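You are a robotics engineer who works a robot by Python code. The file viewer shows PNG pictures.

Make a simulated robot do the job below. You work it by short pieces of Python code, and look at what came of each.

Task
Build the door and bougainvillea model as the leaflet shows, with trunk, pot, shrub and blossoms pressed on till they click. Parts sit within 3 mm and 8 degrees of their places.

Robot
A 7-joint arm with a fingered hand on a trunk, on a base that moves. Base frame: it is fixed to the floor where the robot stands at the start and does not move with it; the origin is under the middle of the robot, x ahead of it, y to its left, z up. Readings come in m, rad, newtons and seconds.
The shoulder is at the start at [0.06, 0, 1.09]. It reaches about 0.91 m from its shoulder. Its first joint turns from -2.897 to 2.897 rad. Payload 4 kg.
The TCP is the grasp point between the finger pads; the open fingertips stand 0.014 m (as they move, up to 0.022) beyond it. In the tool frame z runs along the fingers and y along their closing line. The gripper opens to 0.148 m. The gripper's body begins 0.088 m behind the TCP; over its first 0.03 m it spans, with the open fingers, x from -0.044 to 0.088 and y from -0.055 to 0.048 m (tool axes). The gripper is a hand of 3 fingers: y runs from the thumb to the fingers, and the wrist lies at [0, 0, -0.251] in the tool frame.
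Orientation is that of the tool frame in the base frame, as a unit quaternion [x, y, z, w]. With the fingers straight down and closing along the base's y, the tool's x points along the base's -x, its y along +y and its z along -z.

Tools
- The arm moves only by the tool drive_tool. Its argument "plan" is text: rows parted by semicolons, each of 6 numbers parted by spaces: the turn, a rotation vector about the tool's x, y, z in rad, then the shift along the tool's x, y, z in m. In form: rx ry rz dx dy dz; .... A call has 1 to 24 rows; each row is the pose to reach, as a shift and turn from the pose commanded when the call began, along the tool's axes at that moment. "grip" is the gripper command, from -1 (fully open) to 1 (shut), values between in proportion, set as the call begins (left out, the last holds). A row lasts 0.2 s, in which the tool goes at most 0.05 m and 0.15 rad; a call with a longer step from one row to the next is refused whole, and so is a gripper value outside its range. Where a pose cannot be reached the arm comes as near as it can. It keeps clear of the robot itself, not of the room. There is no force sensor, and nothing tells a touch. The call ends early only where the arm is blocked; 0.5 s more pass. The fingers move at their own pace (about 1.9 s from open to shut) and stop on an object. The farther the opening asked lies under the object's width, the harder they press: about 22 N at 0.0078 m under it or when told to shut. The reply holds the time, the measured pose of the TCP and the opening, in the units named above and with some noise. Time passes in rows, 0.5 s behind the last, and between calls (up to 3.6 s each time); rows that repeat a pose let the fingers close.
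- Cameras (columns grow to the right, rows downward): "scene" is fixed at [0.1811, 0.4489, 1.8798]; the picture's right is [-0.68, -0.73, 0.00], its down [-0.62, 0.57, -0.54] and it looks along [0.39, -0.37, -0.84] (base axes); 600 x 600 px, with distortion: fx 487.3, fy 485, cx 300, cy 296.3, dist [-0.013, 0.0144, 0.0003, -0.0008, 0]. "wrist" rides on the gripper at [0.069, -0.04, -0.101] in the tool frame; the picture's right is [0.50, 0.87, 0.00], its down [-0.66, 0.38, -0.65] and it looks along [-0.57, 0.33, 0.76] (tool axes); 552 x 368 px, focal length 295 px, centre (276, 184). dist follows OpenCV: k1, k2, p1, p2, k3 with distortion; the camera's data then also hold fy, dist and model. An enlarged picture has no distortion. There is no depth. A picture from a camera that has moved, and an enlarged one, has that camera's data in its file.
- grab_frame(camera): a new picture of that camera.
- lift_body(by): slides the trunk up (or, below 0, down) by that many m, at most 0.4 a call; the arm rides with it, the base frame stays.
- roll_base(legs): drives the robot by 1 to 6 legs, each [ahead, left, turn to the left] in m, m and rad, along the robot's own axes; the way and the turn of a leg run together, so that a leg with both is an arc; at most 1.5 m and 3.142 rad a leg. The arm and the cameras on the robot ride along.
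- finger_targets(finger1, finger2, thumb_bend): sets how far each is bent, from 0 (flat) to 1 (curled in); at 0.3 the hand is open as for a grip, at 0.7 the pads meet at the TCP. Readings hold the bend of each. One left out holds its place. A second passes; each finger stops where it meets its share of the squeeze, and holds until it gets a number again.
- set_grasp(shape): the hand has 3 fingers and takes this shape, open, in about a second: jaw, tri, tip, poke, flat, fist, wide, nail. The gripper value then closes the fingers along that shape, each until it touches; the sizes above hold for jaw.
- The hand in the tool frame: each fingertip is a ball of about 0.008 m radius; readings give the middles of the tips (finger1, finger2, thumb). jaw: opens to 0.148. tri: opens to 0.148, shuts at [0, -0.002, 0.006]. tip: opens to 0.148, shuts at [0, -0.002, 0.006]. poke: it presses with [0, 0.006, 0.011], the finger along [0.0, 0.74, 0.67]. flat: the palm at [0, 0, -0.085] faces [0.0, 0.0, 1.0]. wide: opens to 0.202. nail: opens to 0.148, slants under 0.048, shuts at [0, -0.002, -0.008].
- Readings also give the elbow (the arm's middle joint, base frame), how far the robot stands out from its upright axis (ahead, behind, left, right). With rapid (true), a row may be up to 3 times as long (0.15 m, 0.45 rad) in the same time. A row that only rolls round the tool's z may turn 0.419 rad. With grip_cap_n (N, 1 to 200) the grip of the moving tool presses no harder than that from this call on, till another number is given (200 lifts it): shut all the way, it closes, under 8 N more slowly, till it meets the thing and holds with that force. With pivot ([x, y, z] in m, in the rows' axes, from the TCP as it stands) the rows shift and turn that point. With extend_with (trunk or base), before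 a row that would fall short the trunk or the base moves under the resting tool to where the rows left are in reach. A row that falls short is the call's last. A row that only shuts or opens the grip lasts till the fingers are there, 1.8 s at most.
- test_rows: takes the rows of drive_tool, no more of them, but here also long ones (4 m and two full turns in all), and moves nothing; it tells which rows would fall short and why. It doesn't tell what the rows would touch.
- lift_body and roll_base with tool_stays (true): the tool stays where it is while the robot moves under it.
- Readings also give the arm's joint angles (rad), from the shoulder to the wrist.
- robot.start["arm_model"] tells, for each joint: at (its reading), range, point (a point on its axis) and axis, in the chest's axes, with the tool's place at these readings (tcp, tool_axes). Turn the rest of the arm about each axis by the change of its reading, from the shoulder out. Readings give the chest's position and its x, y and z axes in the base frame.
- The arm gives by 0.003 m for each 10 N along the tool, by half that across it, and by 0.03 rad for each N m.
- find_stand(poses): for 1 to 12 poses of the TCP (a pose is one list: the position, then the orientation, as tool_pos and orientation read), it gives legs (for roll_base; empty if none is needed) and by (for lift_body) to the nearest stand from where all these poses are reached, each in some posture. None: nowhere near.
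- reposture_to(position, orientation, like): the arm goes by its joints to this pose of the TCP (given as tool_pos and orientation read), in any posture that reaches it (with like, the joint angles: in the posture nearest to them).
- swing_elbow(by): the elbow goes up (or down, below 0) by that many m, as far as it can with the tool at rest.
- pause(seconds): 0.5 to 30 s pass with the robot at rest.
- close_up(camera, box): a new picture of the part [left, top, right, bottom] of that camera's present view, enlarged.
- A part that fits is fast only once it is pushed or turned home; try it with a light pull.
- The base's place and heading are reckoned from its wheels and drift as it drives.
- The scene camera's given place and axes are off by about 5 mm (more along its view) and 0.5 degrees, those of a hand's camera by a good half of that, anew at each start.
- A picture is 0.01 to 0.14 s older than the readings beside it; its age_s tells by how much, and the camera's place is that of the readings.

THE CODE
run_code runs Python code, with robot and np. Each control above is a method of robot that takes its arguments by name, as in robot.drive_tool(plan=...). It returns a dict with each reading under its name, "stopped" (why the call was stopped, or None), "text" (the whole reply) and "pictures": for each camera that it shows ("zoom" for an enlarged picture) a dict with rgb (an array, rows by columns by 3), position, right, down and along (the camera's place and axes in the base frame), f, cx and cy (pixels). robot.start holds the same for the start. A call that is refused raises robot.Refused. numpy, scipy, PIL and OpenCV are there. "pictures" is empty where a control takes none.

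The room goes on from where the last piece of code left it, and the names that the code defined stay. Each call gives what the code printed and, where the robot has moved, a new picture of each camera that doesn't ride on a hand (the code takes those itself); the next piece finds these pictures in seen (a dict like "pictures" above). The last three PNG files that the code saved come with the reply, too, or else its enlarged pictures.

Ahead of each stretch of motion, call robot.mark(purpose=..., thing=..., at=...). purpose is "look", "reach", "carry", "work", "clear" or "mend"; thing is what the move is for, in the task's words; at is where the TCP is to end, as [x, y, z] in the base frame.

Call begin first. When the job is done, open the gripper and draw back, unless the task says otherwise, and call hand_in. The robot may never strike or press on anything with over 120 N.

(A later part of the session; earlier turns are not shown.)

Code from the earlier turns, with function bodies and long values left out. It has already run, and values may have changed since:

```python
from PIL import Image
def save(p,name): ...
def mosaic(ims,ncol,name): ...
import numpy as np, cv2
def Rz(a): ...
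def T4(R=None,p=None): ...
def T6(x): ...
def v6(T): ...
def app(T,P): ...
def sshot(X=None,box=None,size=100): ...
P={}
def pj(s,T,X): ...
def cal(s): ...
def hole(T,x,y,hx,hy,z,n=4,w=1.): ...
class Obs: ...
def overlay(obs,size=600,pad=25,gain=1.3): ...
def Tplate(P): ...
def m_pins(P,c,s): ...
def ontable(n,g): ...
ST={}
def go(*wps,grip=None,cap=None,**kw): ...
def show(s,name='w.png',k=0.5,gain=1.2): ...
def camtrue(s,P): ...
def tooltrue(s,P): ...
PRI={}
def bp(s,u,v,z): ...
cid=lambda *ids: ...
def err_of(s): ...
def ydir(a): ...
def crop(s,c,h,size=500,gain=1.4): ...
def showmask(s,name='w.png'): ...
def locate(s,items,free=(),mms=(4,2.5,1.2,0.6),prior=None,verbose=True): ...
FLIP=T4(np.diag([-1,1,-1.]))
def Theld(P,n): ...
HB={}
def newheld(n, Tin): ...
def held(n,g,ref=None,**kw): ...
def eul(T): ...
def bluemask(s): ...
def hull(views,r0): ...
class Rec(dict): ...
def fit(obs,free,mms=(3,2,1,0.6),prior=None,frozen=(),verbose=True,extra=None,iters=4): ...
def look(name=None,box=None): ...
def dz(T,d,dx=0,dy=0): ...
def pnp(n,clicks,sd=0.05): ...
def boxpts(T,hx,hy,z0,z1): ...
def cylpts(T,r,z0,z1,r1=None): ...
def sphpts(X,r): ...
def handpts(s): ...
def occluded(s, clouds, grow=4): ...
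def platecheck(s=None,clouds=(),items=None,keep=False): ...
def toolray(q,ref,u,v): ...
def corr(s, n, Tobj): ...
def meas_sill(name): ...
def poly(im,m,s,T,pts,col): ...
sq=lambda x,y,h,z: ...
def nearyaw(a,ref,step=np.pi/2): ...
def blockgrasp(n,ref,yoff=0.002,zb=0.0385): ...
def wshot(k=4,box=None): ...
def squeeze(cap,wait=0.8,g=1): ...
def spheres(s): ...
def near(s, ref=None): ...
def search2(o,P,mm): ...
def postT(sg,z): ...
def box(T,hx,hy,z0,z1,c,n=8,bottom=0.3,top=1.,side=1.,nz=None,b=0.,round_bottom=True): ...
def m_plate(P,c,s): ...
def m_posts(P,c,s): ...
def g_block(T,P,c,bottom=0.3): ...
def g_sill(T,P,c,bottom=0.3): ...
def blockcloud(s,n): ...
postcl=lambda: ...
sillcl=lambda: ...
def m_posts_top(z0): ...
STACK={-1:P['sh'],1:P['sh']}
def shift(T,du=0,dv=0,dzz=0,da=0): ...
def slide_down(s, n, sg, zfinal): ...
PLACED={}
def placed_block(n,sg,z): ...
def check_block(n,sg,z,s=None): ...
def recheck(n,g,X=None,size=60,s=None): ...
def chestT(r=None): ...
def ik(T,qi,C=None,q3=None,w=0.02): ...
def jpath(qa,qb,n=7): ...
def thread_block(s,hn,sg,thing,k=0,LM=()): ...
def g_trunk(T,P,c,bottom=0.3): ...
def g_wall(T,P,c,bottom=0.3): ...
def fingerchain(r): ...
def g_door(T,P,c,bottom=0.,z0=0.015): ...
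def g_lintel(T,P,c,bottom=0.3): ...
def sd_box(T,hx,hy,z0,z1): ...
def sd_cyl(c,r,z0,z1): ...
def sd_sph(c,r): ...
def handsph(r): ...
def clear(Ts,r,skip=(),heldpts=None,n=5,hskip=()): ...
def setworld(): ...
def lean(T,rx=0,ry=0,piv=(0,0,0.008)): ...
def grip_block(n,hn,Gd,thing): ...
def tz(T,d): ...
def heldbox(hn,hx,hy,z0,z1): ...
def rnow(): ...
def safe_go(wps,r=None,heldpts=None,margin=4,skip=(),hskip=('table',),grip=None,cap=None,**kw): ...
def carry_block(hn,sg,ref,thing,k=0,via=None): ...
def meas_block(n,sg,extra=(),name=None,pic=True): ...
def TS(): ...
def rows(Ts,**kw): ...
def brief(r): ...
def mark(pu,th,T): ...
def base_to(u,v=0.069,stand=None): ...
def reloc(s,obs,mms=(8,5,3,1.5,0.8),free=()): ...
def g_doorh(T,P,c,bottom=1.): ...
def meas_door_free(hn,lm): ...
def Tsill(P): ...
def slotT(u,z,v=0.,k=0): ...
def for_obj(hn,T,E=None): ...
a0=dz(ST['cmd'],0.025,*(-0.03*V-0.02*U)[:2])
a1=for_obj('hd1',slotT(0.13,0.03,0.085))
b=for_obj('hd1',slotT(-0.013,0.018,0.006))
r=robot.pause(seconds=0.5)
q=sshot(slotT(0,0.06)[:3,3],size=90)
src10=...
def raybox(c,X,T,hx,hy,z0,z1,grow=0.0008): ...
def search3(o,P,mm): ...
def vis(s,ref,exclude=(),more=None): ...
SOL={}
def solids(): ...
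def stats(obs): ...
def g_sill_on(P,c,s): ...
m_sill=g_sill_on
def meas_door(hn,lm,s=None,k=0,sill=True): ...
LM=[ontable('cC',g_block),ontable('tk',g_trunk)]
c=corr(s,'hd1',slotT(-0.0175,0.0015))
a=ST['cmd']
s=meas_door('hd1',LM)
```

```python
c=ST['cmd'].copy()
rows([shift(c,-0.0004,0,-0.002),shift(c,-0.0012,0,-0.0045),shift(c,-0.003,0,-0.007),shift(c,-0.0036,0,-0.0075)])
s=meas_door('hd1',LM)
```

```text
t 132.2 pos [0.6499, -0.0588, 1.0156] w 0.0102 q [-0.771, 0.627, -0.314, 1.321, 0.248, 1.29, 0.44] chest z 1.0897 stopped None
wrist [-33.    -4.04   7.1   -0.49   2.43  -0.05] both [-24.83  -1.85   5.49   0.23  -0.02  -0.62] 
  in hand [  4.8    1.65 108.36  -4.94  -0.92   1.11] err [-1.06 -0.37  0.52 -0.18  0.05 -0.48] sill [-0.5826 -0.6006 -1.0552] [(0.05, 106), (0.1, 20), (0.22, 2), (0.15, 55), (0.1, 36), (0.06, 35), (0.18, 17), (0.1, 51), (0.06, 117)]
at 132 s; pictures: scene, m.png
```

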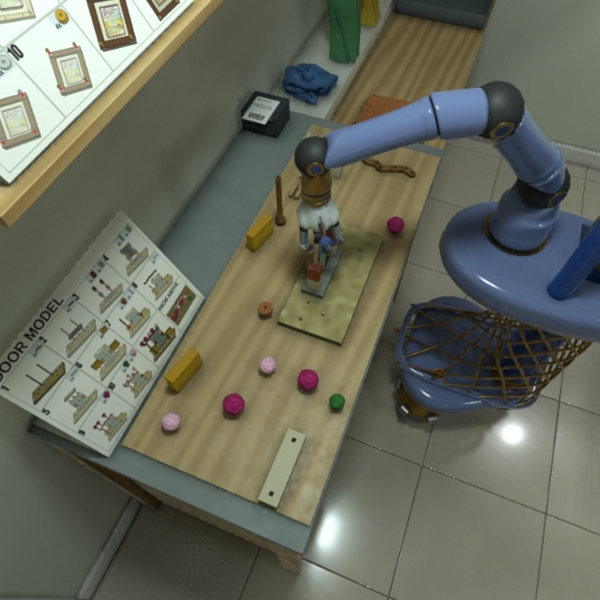

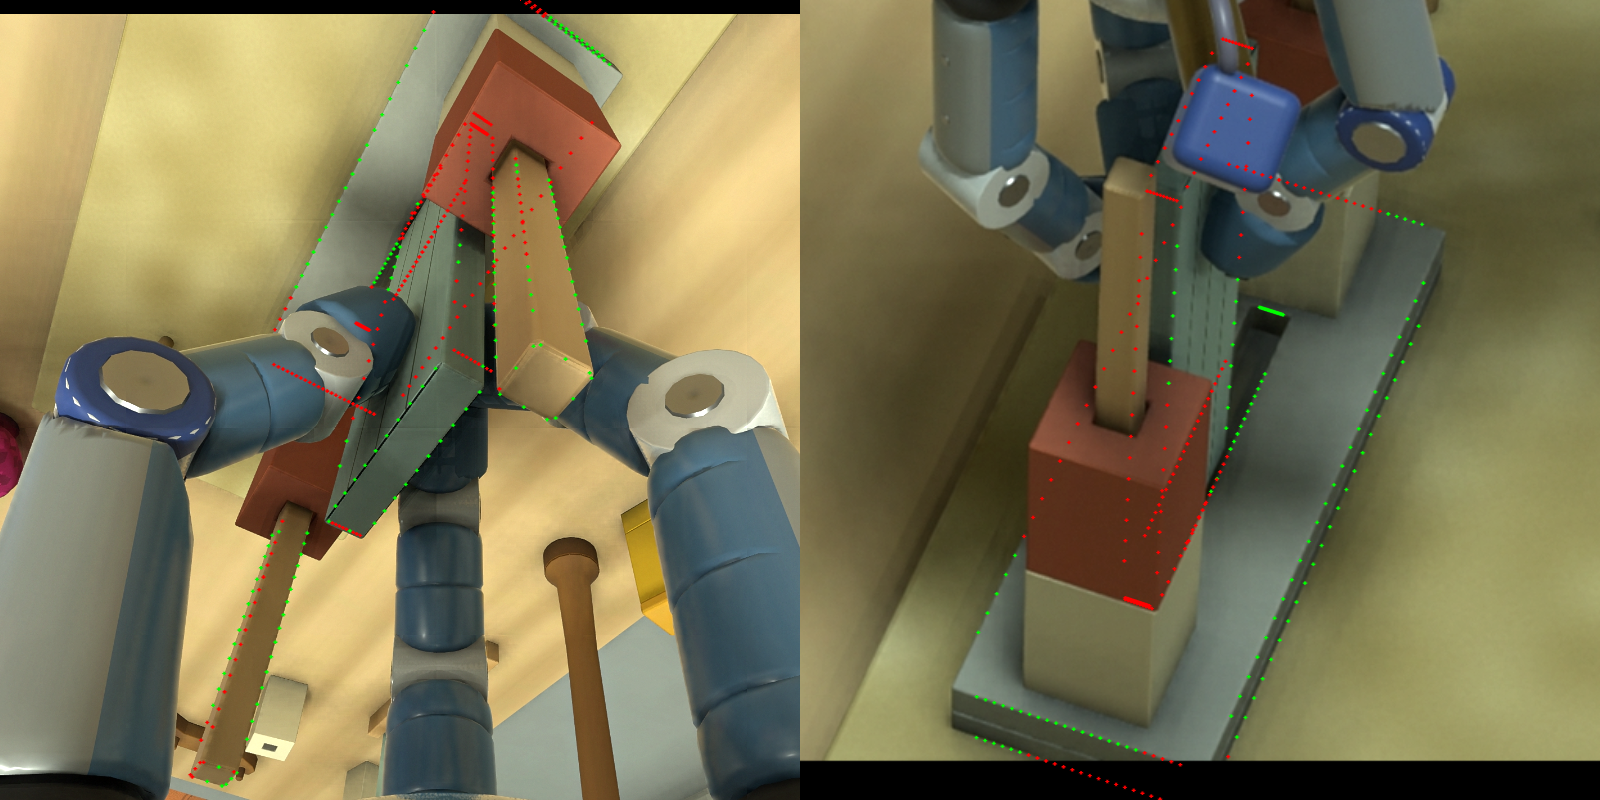

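```python
def setheld(hn,T): P.update(zip(['%s_%d'%(hn,k) for k in range(6)],v6(T@np.linalg.inv(HB[hn]))))
def fromeul(e): return T6(np.r_[np.array(e[:3])/1000,np.radians(e[3:])])
setheld('hd1',fromeul([0.3,4.74,118.82,-4.91,-0.96,0.22])@FLIP)
def meas_door(hn,lm,s=None,k=0,mm0=(1.5,1)):
    hp=['%s_%d'%(hn,i) for i in range(6)];s=s or look();q=sshot(slotT(0,0.06)[:3,3],size=80)
    more=lambda:{'held':(tooltrue(s,P)@Theld(P,hn),P['dhx'],P['dhy'],0,P['dh'])}
    ol=[Obs(vis(s,s,('postL','postR'),more),m_posts_top((STACK[-1],STACK[1]))),Obs(vis(s,s,('plate',),more),m_plate),Obs(vis(s,s,(),more),m_pins)]+[Obs(vis(s,s,(),more),f) for f in lm]
    oh=Obs(vis(s,s),held(hn,g_doorh));oq=Obs(vis(q,s),held(hn,g_doorh,ref=s))
    os_=[Obs(vis(s,s,('sill',),more),m_sill),Obs(vis(q,s,('sill',),more),m_sill)]
    pr=dict(PRI);pr.update(ssx=(0,0.0004),ssy=(0,0.0004),ssa=(0,0.004));pr.update({n:(P[n],0.0005 if i<3 else 0.008) for i,n in enumerate(hp)})
    fit(ol,cid(s['id']),mms=(4,2.5,1.5,0.8),prior=PRI,verbose=False)
    fit([oh],hp,mms=mm0,verbose=False,prior=pr);a=eul(np.linalg.inv(slotT(0,0))@tooltrue(s,P)@Theld(P,hn)@T4(Rz(-k*np.pi)))
    fit(ol+[oh,oq]+os_,hp+cid(s['id'])+['ssx','ssy','ssa'],mms=(1.0,0.7,0.5),prior=pr,verbose=False)
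    s['off']=np.linalg.inv(slotT(0,0))@tooltrue(s,P)@Theld(P,hn)@T4(Rz(-k*np.pi))
    print('wrist',a,'both',eul(s['off']),'\n  in hand',eul(Theld(P,hn)@FLIP),'err',eul(err_of(s)),'sill',np.array([P['ssx'],P['ssy'],P['ssa']])*1000,stats(ol+[oh,oq]+os_))
    mosaic([overlay([oh,os_[0]],size=800),overlay([oq,os_[1]],size=800)],2,'m.png');return s
s=meas_door('hd1',LM,s)
```

```text
wrist [-19.07  -1.12  -4.16  -0.65  -0.2    0.47] both [-17.75  -0.61  -3.65  -0.45  -0.63   0.32] 
  in hand [ -2.44   3.57 117.27  -4.25  -1.56   0.2 ] err [-1.06 -0.37  0.51 -0.18  0.05 -0.47] sill [-0.5874 -0.5975 -1.083 ] [(0.05, 105), (0.1, 20), (0.21, 2), (0.15, 55), (0.1, 36), (0.15, 33), (0.27, 14), (0.1, 51), (0.06, 117)]
at 132 s; pictures: m.png
```

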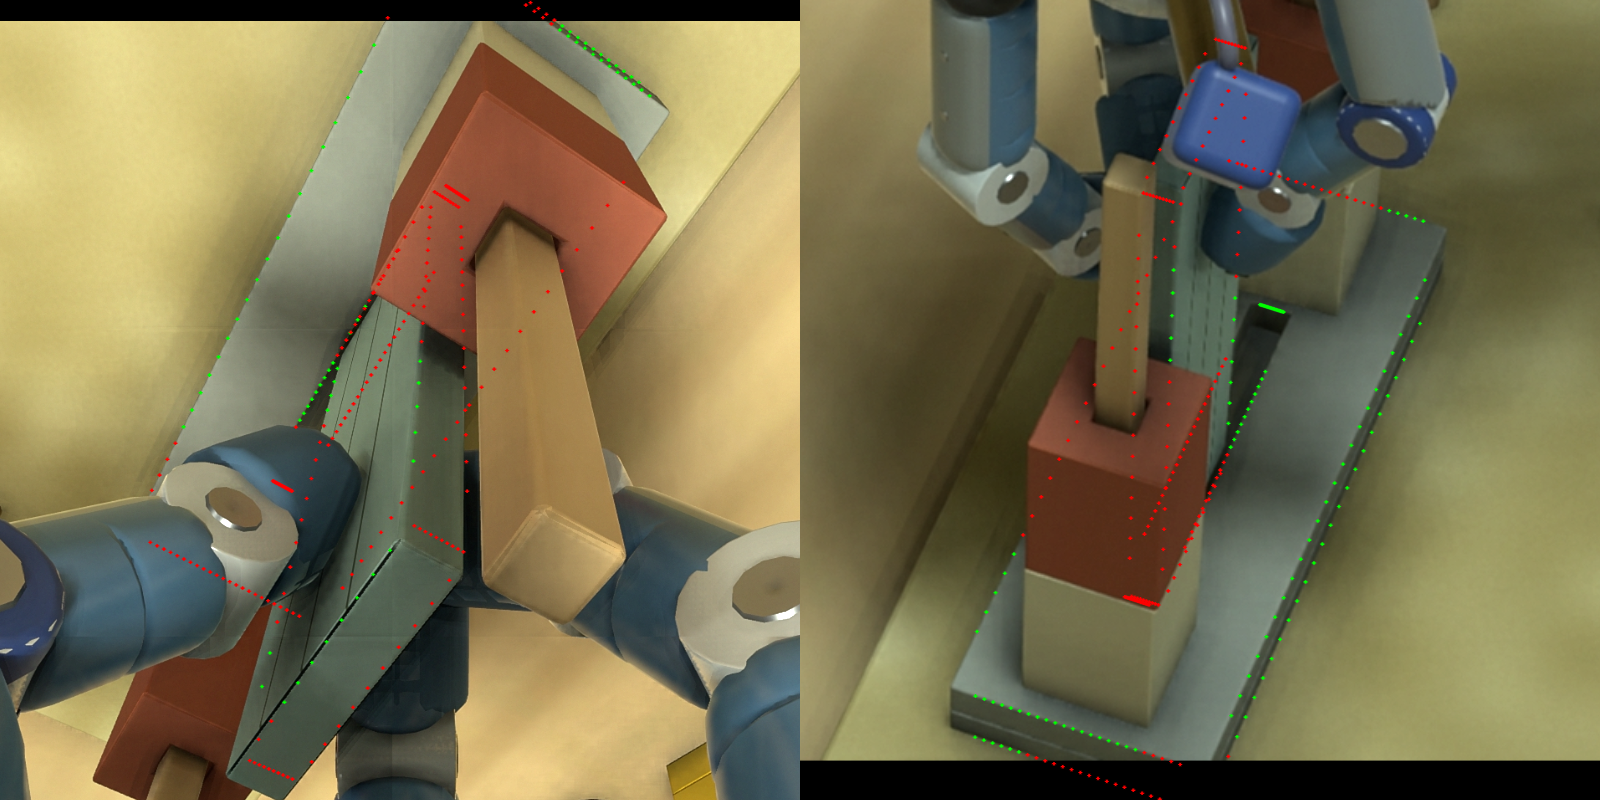

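```python
Image.fromarray(np.clip(s['rgb'][400:1000,850:1350]*1.4,0,255).astype(np.uint8)).resize((1000,1200),Image.LANCZOS).save('a.png')
q=sshot(slotT(-0.01,0.05)[:3,3],size=60);Image.fromarray(np.clip(q['rgb']*1.6,0,255).astype(np.uint8)).resize((1000,1000),Image.LANCZOS).save('b.png');print(ST['r']['fingertips'])
```

```text
[[0.0055, 0.0034, 0.0041], [-0.0058, 0.0044, 0.0043], [-0.0004, -0.0133, 0.0049]]
at 132 s; pictures: a.png, b.png
```

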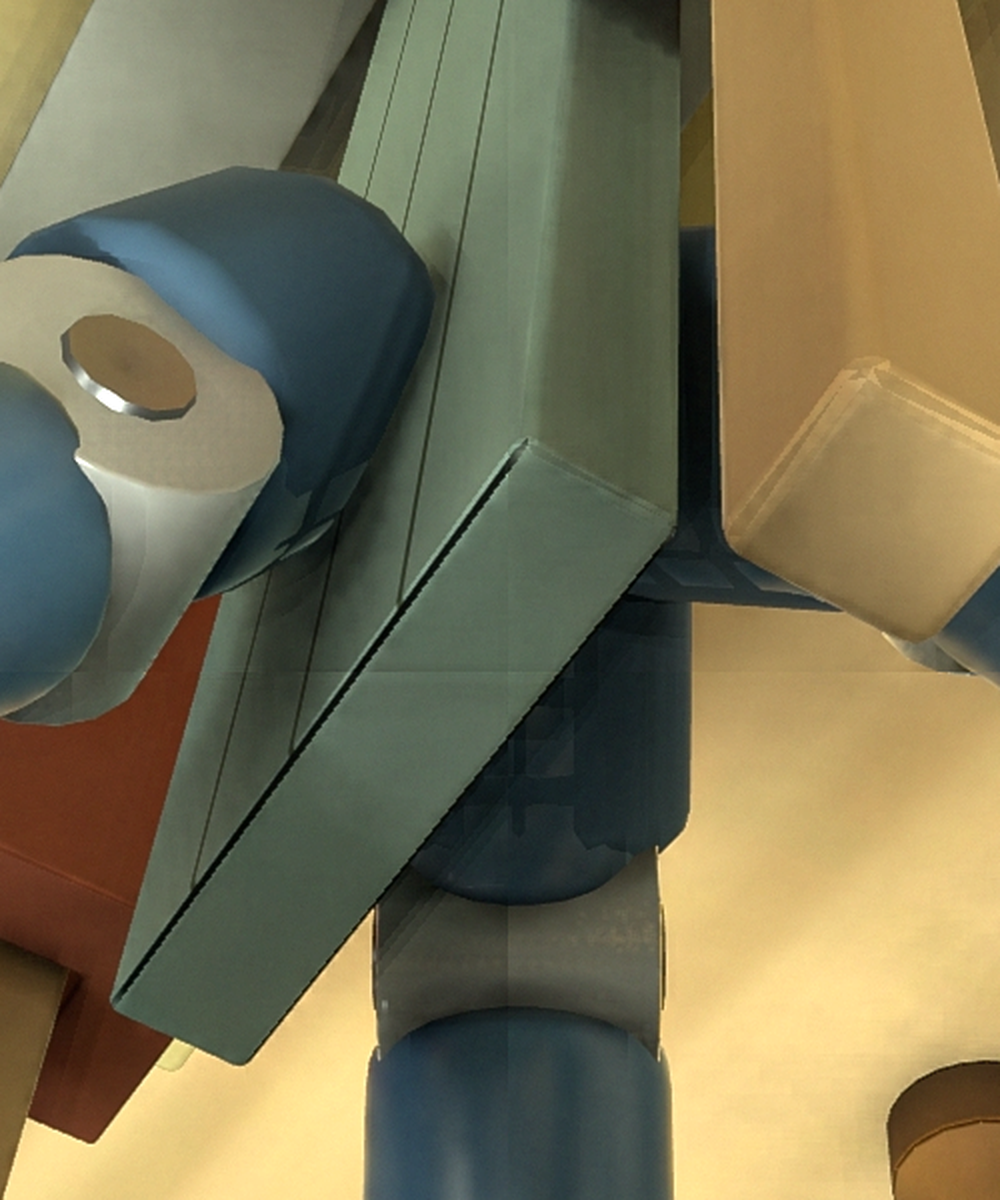

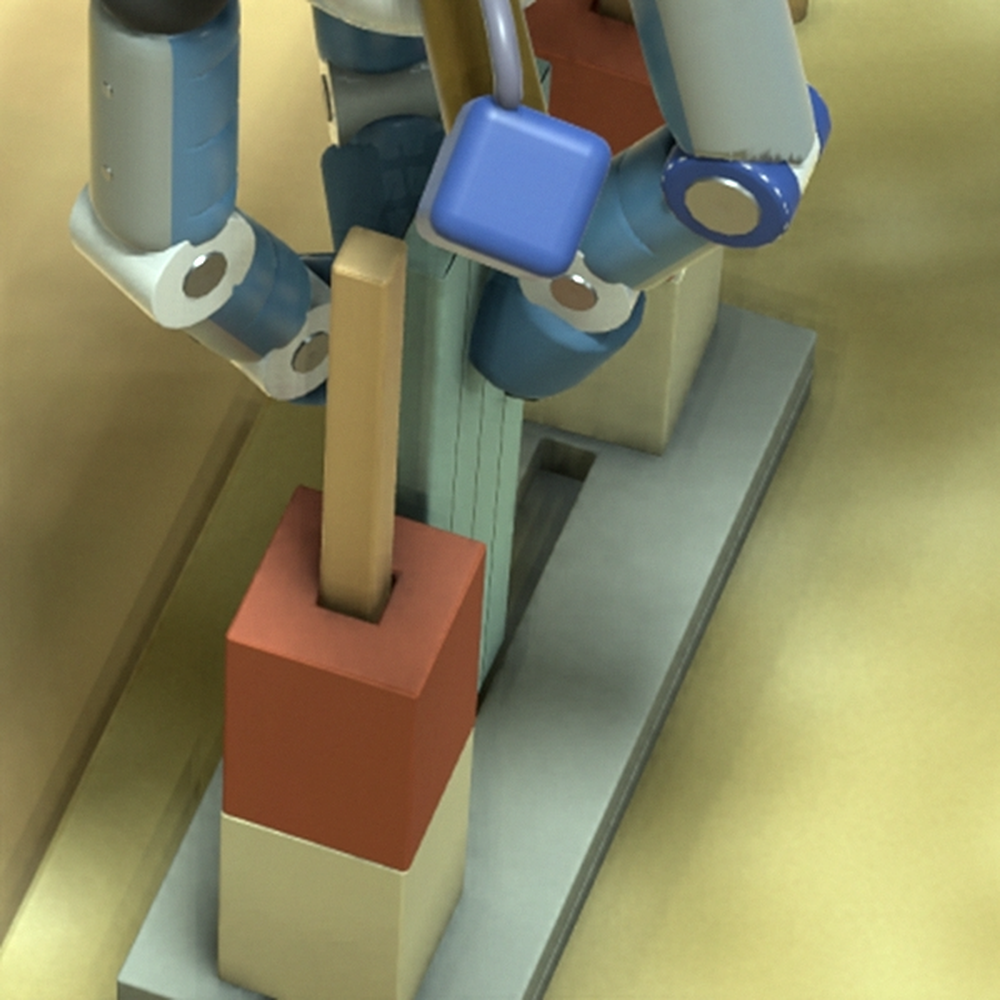

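```python
hp=['hd1_%d'%k for k in range(6)]
setheld('hd1',fromeul([0.3,4.74,118.82,-4.91,-0.96,0.22])@FLIP)
hx,hy,H_=P['dhx'],P['dhy'],P['dh'];cc=lambda u,v:np.array([850+u/2,400+v/2])
pnp('hd1',[(s,s,(-hx,-hy,H_),cc(522,438)),(s,s,(-hx,hy,H_),cc(679,527)),(s,s,(hx,-hy,H_),cc(110,1002)),(s,s,(hx,hy,H_),cc(246,1068))],sd=0.003)
print(eul(Theld(P,'hd1')@FLIP))
s=meas_door('hd1',LM,s)
```

```text
pnp 3.414356746466183
[  4.34  -4.41 111.9   -1.83   0.66   0.6 ]
wrist [-25.73  -6.33   3.75  -2.02   1.72  -0.38] both [-24.4   -5.73   3.36  -1.8    1.24  -0.5 ] 
  in hand [  4.36  -2.03 110.79  -2.92   0.34   0.94] err [-1.06 -0.37  0.52 -0.18  0.05 -0.48] sill [-0.5836 -0.59   -0.8011] [(0.05, 106), (0.1, 20), (0.21, 2), (0.15, 55), (0.1, 36), (0.07, 60), (0.67, 17), (0.1, 44), (0.04, 111)]
at 132 s; pictures: m.png
```

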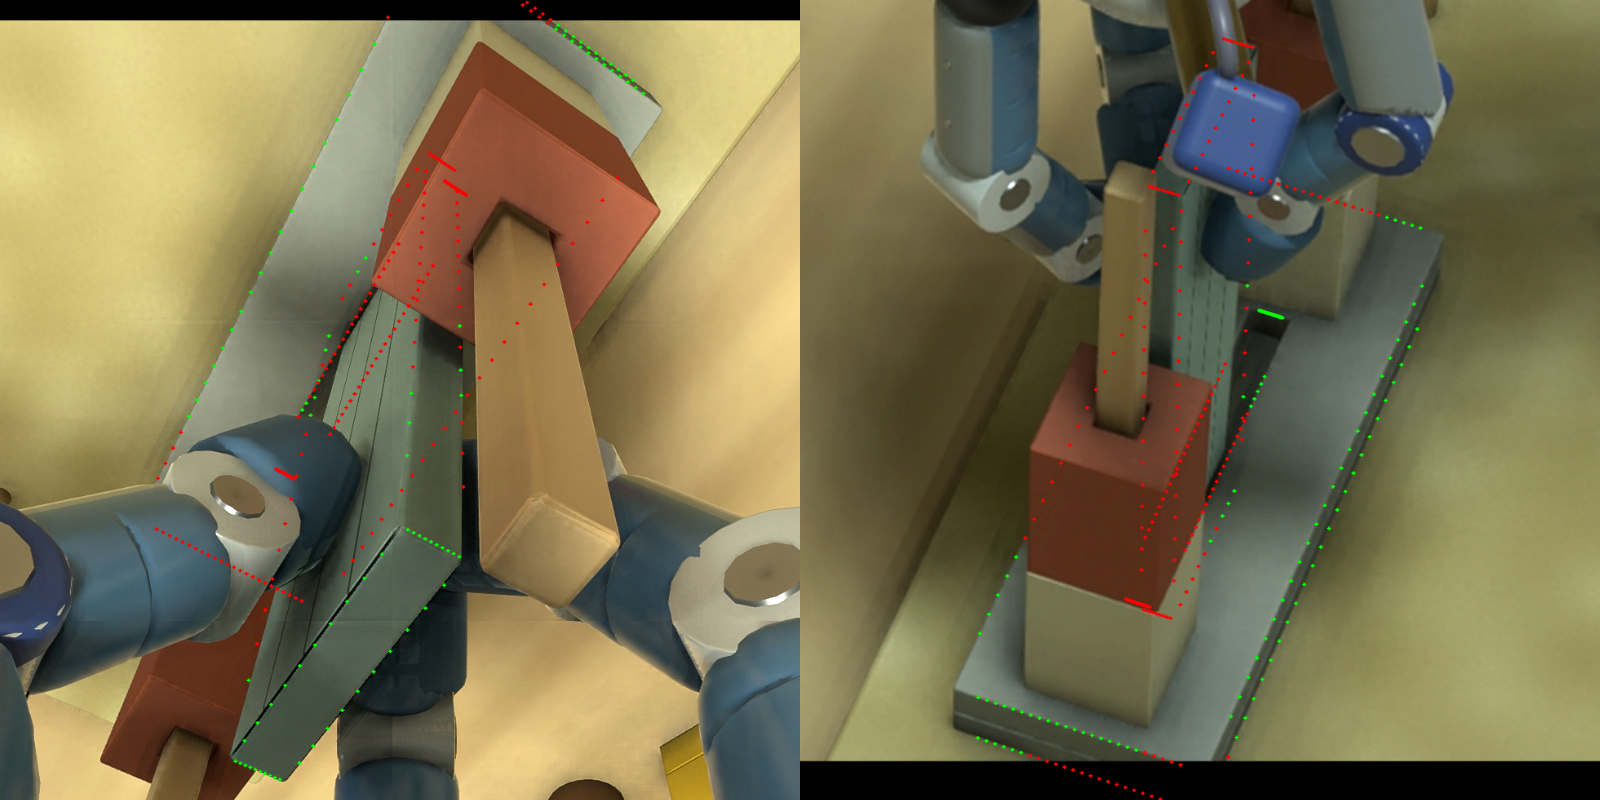

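```python
import inspect
from PIL import Image
q1=sshot(slotT(-0.01,0.0)[:3,3],size=50)
q2=sshot(slotT(0,0.07)[:3,3],size=100)
s=look()
Image.fromarray(q1['rgb']).save('a.png');Image.fromarray(q2['rgb']).save('b.png');Image.fromarray(s['rgb']).save('c.png')
print(q1['rgb'].shape,s['rgb'].shape)
print({k:round(P[k],5) for k in P if k.startswith('ss') or k.startswith('s') and len(k)<5 or k.startswith('d')})
print(ST['r']['text'])
```

```text
(600, 600, 3) (1472, 2208, 3)
{'ds0': np.float64(0.00511), 'dm0': np.float64(0.00015), 'ds1': np.float64(-0.00142), 'dm1': np.float64(-0.00028), 'ds2': np.float64(0.00019), 'dm2': np.float64(0.00029), 'ds3': np.float64(-0.00347), 'dm3': np.float64(-0.00013), 'ds4': np.float64(-0.00018), 'dm4': np.float64(-0.00028), 'ds5': np.float64(0.00143), 'dm5': np.float64(0.00375), 'st0x': np.float64(0.00261), 'st0y': np.float64(0.00236), 'st0a': np.float64(0.00389), 'st1x': 0.0, 'st1y': 0.0, 'st1a': 0.0, 'st2x': np.float64(-0.00153), 'st2y': np.float64(0.0044), 'st2a': np.float64(-0.00337), 'st3x': 0.0, 'st3y': 0.0, 'st3a': 0.0, 'st4x': 0.0, 'st4y': 0.0, 'st4a': 0.0, 'st5x': 0.0, 'st5y': 0.0, 'st5a': 0.0, 'st6x': 0.0, 'st6y': 0.0, 'st6a': 0.0, 'st7x': 0.0, 'st7y': 0.0, 'st7a': 0.0, 'st8x': 0.0, 'st8y': 0.0, 'st8a': 0.0, 'st9x': 0.0, 'st9y': 0.0, 'st9a': 0.0, 'shx': np.float64(0.07477), 'shy': np.float64(0.02787), 'sh': np.float64(0.01556), 'shw': np.float64(0.00448), 'slx': np.float64(0.04056), 'sly': np.float64(0.00448), 'ssx': np.float64(-0.00058), 'ssy': np.float64(-0.00059), 'ssa': np.float64(-0.0008), 'ssz': np.float64(0.00093), 'd1x': np.float64(0.91328), 'd1y': np.float64(-0.22822), 'd1a': np.float64(-1.14317), 'd2x': np.float64(0.94701), 'd2y': np.float64(-0.3004), 'd2a': np.float64(-1.13794), 'dhx': np.float64(0.01984), 'dhy': np.float64(0.00369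), 'dh': np.float64(0.13594)}
t: 132.2
tool_pos: [0.6499, -0.0588, 1.0156]
orientation: [0.532, 0.846, -0.029, -0.029]
width: 0.0102
shape: jaw
bend: [0.71, 0.71, 0.66]
fingertips: [[0.0055, 0.0034, 0.0041], [-0.0058, 0.0044, 0.0043], [-0.0004, -0.0133, 0.0049]]
joint angles: [-0.771, 0.627, -0.314, 1.321, 0.248, 1.29, 0.44]
elbow: [0.4804, -0.3079, 1.3455]
joints allow a turn about the tool's z of: [2.967, -4.189]
trunk travel left (down, up): [-0.525, 0.065]
robot x, y, heading: [0.3383, -0.5421, 0.453]
stands out: [0.564, 0.348, 0.39, 0.298]
chest position: [0.3403, -0.5426, 1.0897]
chest axes: [[0.8979, 0.4402, -0.0001], [-0.4402, 0.8979, 0.0], [0.0001, 0.0, 1.0]]
at 132 s; pictures: a.png, b.png
```

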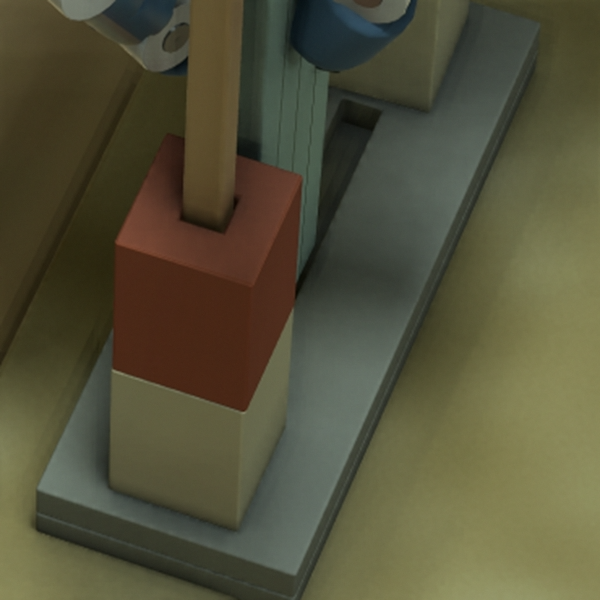

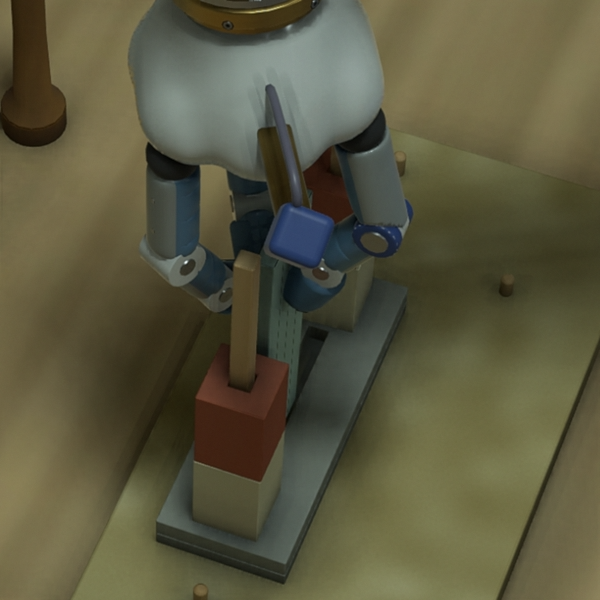

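```python
im=Image.fromarray(s['rgb']);im.resize((1104,736)).save('c.png')
q1=sshot(slotT(0.0,0.0)[:3,3],size=20);Image.fromarray(q1['rgb']).save('a.png')
c=[pj(s,P,slotT(u,0)[:3,3]) if False else None for u in (0,)]
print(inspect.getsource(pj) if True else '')
```

```text
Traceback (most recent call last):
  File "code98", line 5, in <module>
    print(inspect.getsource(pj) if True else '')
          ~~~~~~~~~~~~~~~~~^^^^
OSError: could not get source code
at 132 s; pictures: c.png, a.png
```

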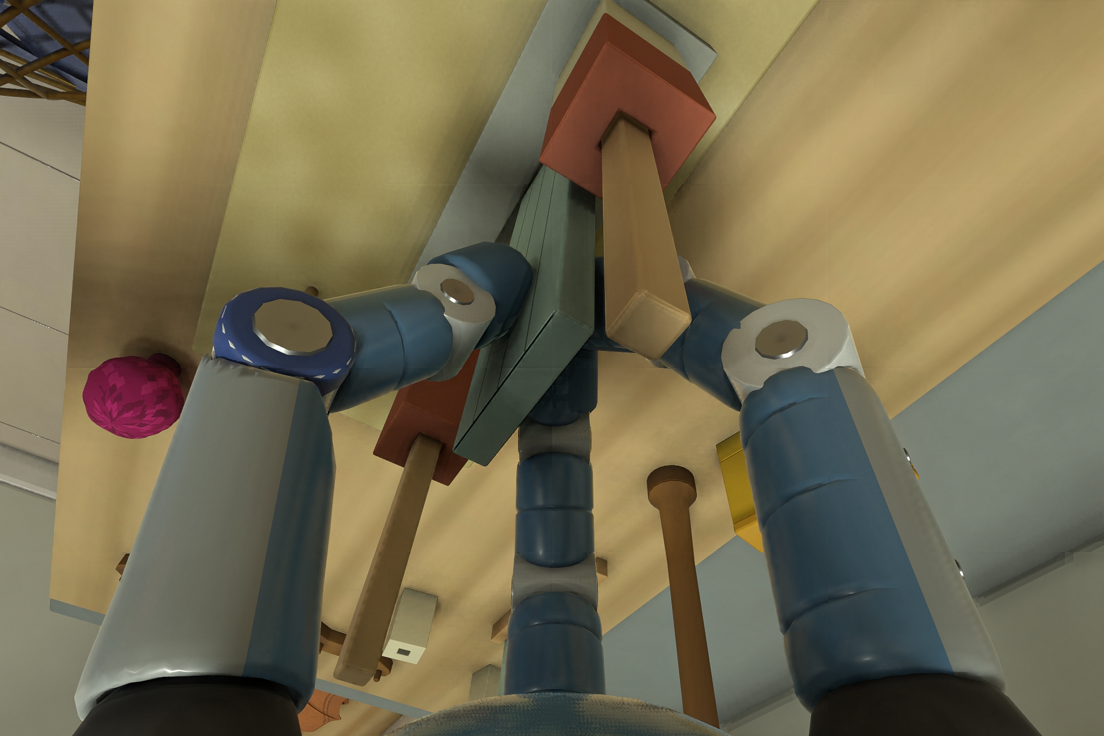

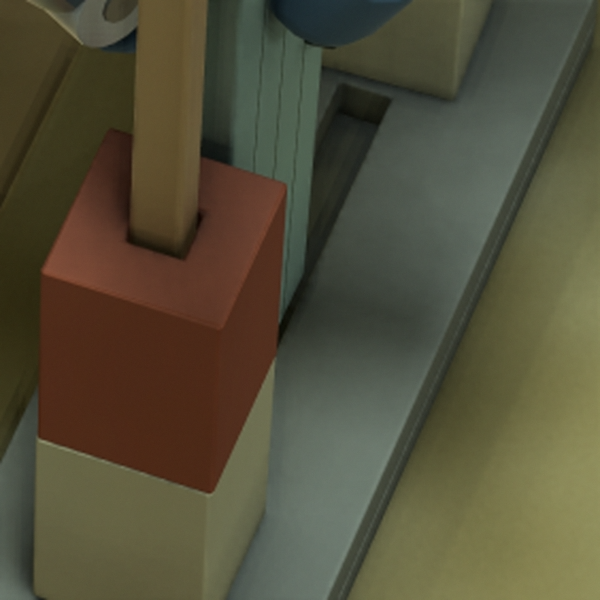

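```python
import cv2
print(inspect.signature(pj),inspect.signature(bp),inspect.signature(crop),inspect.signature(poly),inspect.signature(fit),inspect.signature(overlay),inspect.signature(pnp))
qs=[sshot(slotT(0.0,0.0)[:3,3],size=34) for i in range(6)]
print([q['f'] for q in qs],qs[0]['cx'],qs[0]['cy'])
av=np.mean([q['rgb'].astype(float) for q in qs],0)
q=dict(qs[0]);q['rgb']=av.astype(np.uint8)
g=np.clip((av/160)**0.7*255,0,255).astype(np.uint8)
x0,y0,x1,y1=240,20,440,400;k=4
im=cv2.resize(g[y0:y1,x0:x1],None,fx=k,fy=k,interpolation=cv2.INTER_CUBIC)
im2=im.copy()
def PJ(s,X): return pj(s,P,np.atleast_2d(X))
try:
    print(PJ(q,slotT(0,0)[:3,3]))
except Exception as e: print(e)
Image.fromarray(im).save('a.png')
```

```text
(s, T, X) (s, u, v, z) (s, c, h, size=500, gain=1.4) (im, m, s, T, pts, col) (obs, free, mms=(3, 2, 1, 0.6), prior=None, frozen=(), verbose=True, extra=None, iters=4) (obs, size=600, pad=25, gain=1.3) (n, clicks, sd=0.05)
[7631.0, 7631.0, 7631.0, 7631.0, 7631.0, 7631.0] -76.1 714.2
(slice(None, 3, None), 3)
at 132 s; pictures: a.png
```

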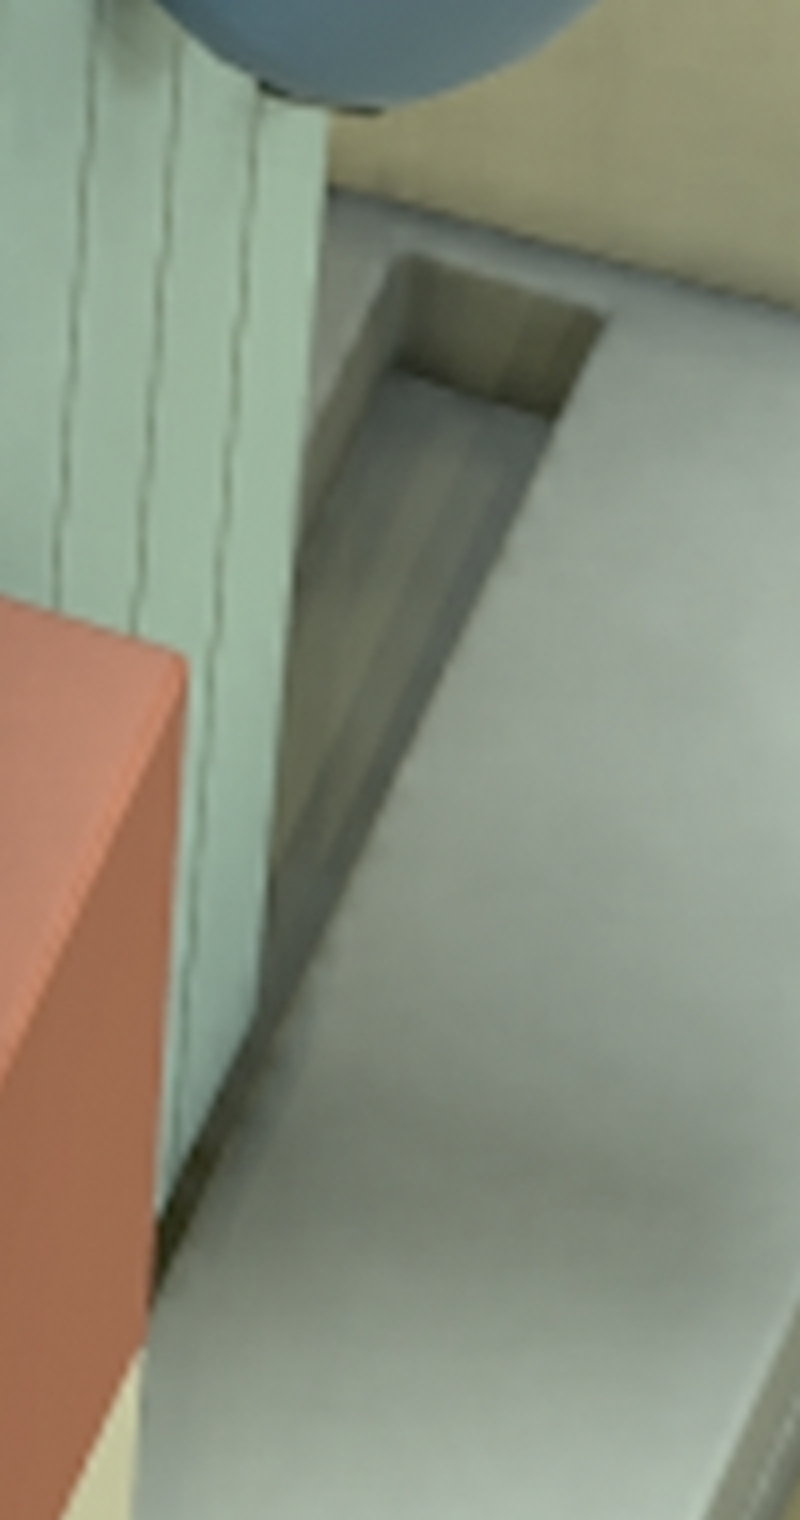

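```python
Ts=Tsill(P);Tc=camtrue(q,P) 
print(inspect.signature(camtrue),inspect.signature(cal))
def ray(s,px):
    T=camtrue(s,P);d=T[:3,:3]@np.array([(px[0]-s['cx'])/s['f'],(px[1]-s['cy'])/s['f'],1]);return T[:3,3],d
def onplane(s,px,Tf,z=0.):
    o,d=ray(s,px);Ti=np.linalg.inv(Tf);o=app(Ti,o);d=Ti[:3,:3]@d;t=(z-o[2])/d[2];return o+t*d
f4=lambda x,y:((x+0.5)/4-0.5+240,(y+0.5)/4-0.5+20)
for n,p in dict(farback=(405,252),farfront=(610,315),fe1=(450,665),fe2=(330,935),fe3=(155,1305),be=(305,460),corner=(255,1030),de=(160,1215),de2=(210,1120)).items():
    print(n,np.round(onplane(q,f4(*p),Ts)*1000,2),np.round(onplane(q,f4(*p),Ts,-0.004)*1000,2))
print(np.round(onplane(q,f4(395,370),Ts,-0.008)*1000,2))
```

```text
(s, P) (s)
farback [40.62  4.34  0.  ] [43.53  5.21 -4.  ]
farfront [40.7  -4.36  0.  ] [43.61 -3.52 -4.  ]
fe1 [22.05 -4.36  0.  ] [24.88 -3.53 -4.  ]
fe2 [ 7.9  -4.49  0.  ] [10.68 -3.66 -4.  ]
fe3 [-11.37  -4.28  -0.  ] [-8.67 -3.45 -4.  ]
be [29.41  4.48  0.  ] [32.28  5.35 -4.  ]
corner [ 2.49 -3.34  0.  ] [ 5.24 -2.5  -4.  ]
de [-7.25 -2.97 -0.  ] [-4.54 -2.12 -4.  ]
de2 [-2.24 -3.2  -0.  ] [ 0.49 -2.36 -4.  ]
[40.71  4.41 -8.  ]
at 132 s; pictures: none, as the robot has not moved
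```

```python
setheld('hd1',fromeul([0.3,4.74,114.0,-4.91,-0.96,0.22])@FLIP)
more=lambda:{'held':(tooltrue(s,P)@Theld(P,'hd1'),P['dhx'],P['dhy'],0,P['dh'])}
ol=[Obs(vis(s,s,('postL','postR'),more),m_posts_top((STACK[-1],STACK[1]))),Obs(vis(s,s,('plate',),more),m_plate),Obs(vis(s,s,(),more),m_pins)]+[Obs(vis(s,s,(),more),f) for f in LM]
fit(ol,cid(s['id']),mms=(4,2.5,1.5,0.8),prior=PRI,verbose=False);print(stats(ol),eul(err_of(s)))
print(eul(np.linalg.inv(slotT(0,0))@tooltrue(s,P)@Theld(P,'hd1')))
x0,y0,x1,y1=860,280,1260,960;k=2
g=np.clip((s['rgb'][y0:y1,x0:x1]/200.)**0.7*255,0,255).astype(np.uint8)
im=cv2.resize(g,None,fx=k,fy=k,interpolation=cv2.INTER_CUBIC)
Image.fromarray(im).save('a.png')
```

```text
[(0.05, 108), (0.06, 20), (0.28, 2), (0.13, 55), (0.09, 36)] [-1.12 -0.33  0.58 -0.16  0.03 -0.48]
[-20.36   0.78  -0.52   0.19  -0.04   0.26]
at 132 s; pictures: a.png
```

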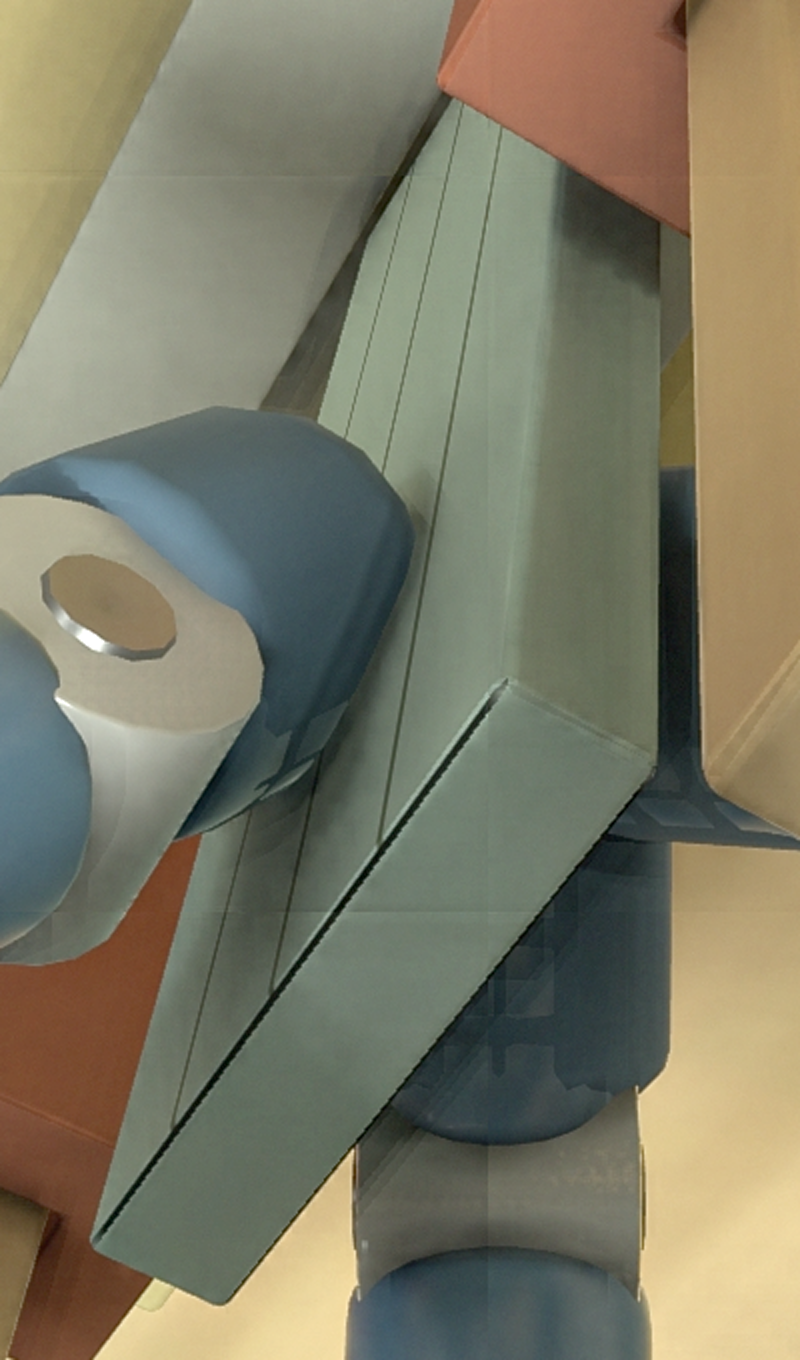

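```python
from scipy.optimize import least_squares
f2=lambda x,y:((x+0.5)/2-0.5+860,(y+0.5)/2-0.5+280)
for n,p in dict(fe1=(260,405),fe2=(350,255),fe3=(440,100),corner=(368,235),de=(412,165),de2=(451,101)).items():
    print(n,np.round(onplane(s,f2(*p),Ts)*1000,2),np.round(onplane(s,f2(*p),Ts,-0.004)*1000,2))
def prj(s,X):
    Y=app(np.linalg.inv(camtrue(s,P)),X);return np.stack([Y[...,0]/Y[...,2]*s['f']+s['cx'],Y[...,1]/Y[...,2]*s['f']+s['cy']],-1),Y[...,2]
hx,hy,H=P['dhx'],P['dhy'],P['dh']
def res(x):
    T=Ts@fromeul(x);r=[]
    def pt(s,X,p,w=1):
        a,z=prj(s,app(T,np.array(X)));r.extend((a-np.array(p))*z/s['f']*1000*w)
    def ln(s,A,B,p,w=1):
        a,z=prj(s,app(T,np.array(A)));b,z2=prj(s,app(T,np.array(B)));d=(b-a)/np.linalg.norm(b-a);e=np.array(p)-a;r.append((d[0]*e[1]-d[1]*e[0])*(z+z2)/2/s['f']*1000*w)
    pt(s,[-hx,-hy,H],f2(503,677));pt(s,[-hx,hy,H],f2(659,767));pt(s,[hx,-hy,H],f2(90,1243));pt(s,[hx,hy,H],f2(226,1308))
    pt(s,[hx,-hy,0],f2(367,236));ln(s,[hx,-hy,0],[-hx,-hy,0],f2(451,101));ln(s,[-hx,hy,0],[-hx,hy,H],f2(659,300));ln(s,[hx,-hy,0],[hx,-hy,H],f2(320,415));ln(s,[hx,-hy,0],[hx,-hy,H],f2(201,840))
    pt(q,[hx,-hy,0],f4(255,1030));ln(q,[hx,-hy,0],[-hx,-hy,0],f4(160,1215));ln(q,[hx,-hy,0],[hx,-hy,H],f4(329,130))
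    return np.array(r)
o=least_squares(res,[-20,0,0,0,0,0]);print(np.round(o.x,2),np.round(o.fun,2))
print(np.round(np.sqrt(np.diag(np.linalg.inv(o.jac.T@o.jac)))*0.12,2))
print(eul(np.linalg.inv(tooltrue(s,P))@Ts@fromeul(o.x)@FLIP))
```

```text
fe1 [23.63 -4.68  0.  ] [25.64 -4.28 -4.  ]
fe2 [ 4.94 -4.41  0.  ] [ 6.6  -4.01 -4.  ]
fe3 [-12.62  -4.4    0.  ] [-11.28  -4.    -4.  ]
corner [ 2.26 -3.89  0.  ] [ 3.87 -3.47 -4.  ]
de [-5.93 -3.62  0.  ] [-4.46 -3.2  -4.  ]
de2 [-13.07  -3.49   0.  ] [-11.74  -3.06  -4.  ]
[-17.52   0.38   0.13   0.48  -0.66  -0.86] [ 0.12  0.05 -0.13 -0.2   0.02  0.22 -0.27 -0.05  0.31  0.18 -0.13  0.15  0.08  0.16  0.18  0.06  0.43 -0.05]
[0.17 0.08 0.25 0.04 0.05 0.14]
[ -2.53   4.26 113.34  -5.21  -1.53   1.37]
at 132 s; pictures: none, as the robot has not moved
```

```python
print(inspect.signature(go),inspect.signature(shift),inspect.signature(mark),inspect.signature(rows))
U3=np.array([*Ts[:3,0]]);V3=np.array([*Ts[:3,1]]);print(U3,V3)
T=ST['cmd'].copy();T[:3,3]+=U3*0.001-V3*0.0007+np.array([0,0,0.003])
mark('mend','door',T)
go(T)
s=look();q=sshot(slotT(0.0,0.0)[:3,3],size=34)
def viewdoor(s,q):
    g=np.clip((s['rgb'][280:960,860:1260]/200.)**0.7*255,0,255).astype(np.uint8);a=cv2.resize(g,None,fx=2,fy=2,interpolation=cv2.INTER_CUBIC)
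    g=np.clip((q['rgb'][20:360,240:440]/160.)**0.7*255,0,255).astype(np.uint8);b=cv2.resize(g,None,fx=4,fy=4,interpolation=cv2.INTER_CUBIC)
    Image.fromarray(np.hstack([a,b])).save('a.png')
viewdoor(s,q);print(ST['r']['fingertips'])
```

```text
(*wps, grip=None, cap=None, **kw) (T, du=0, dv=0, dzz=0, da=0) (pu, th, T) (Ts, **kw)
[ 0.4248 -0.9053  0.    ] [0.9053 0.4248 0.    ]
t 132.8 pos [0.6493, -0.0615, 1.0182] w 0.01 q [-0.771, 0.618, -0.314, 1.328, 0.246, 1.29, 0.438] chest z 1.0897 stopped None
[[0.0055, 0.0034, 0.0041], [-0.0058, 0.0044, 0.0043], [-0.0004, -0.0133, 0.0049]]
at 133 s; pictures: scene, a.png
```

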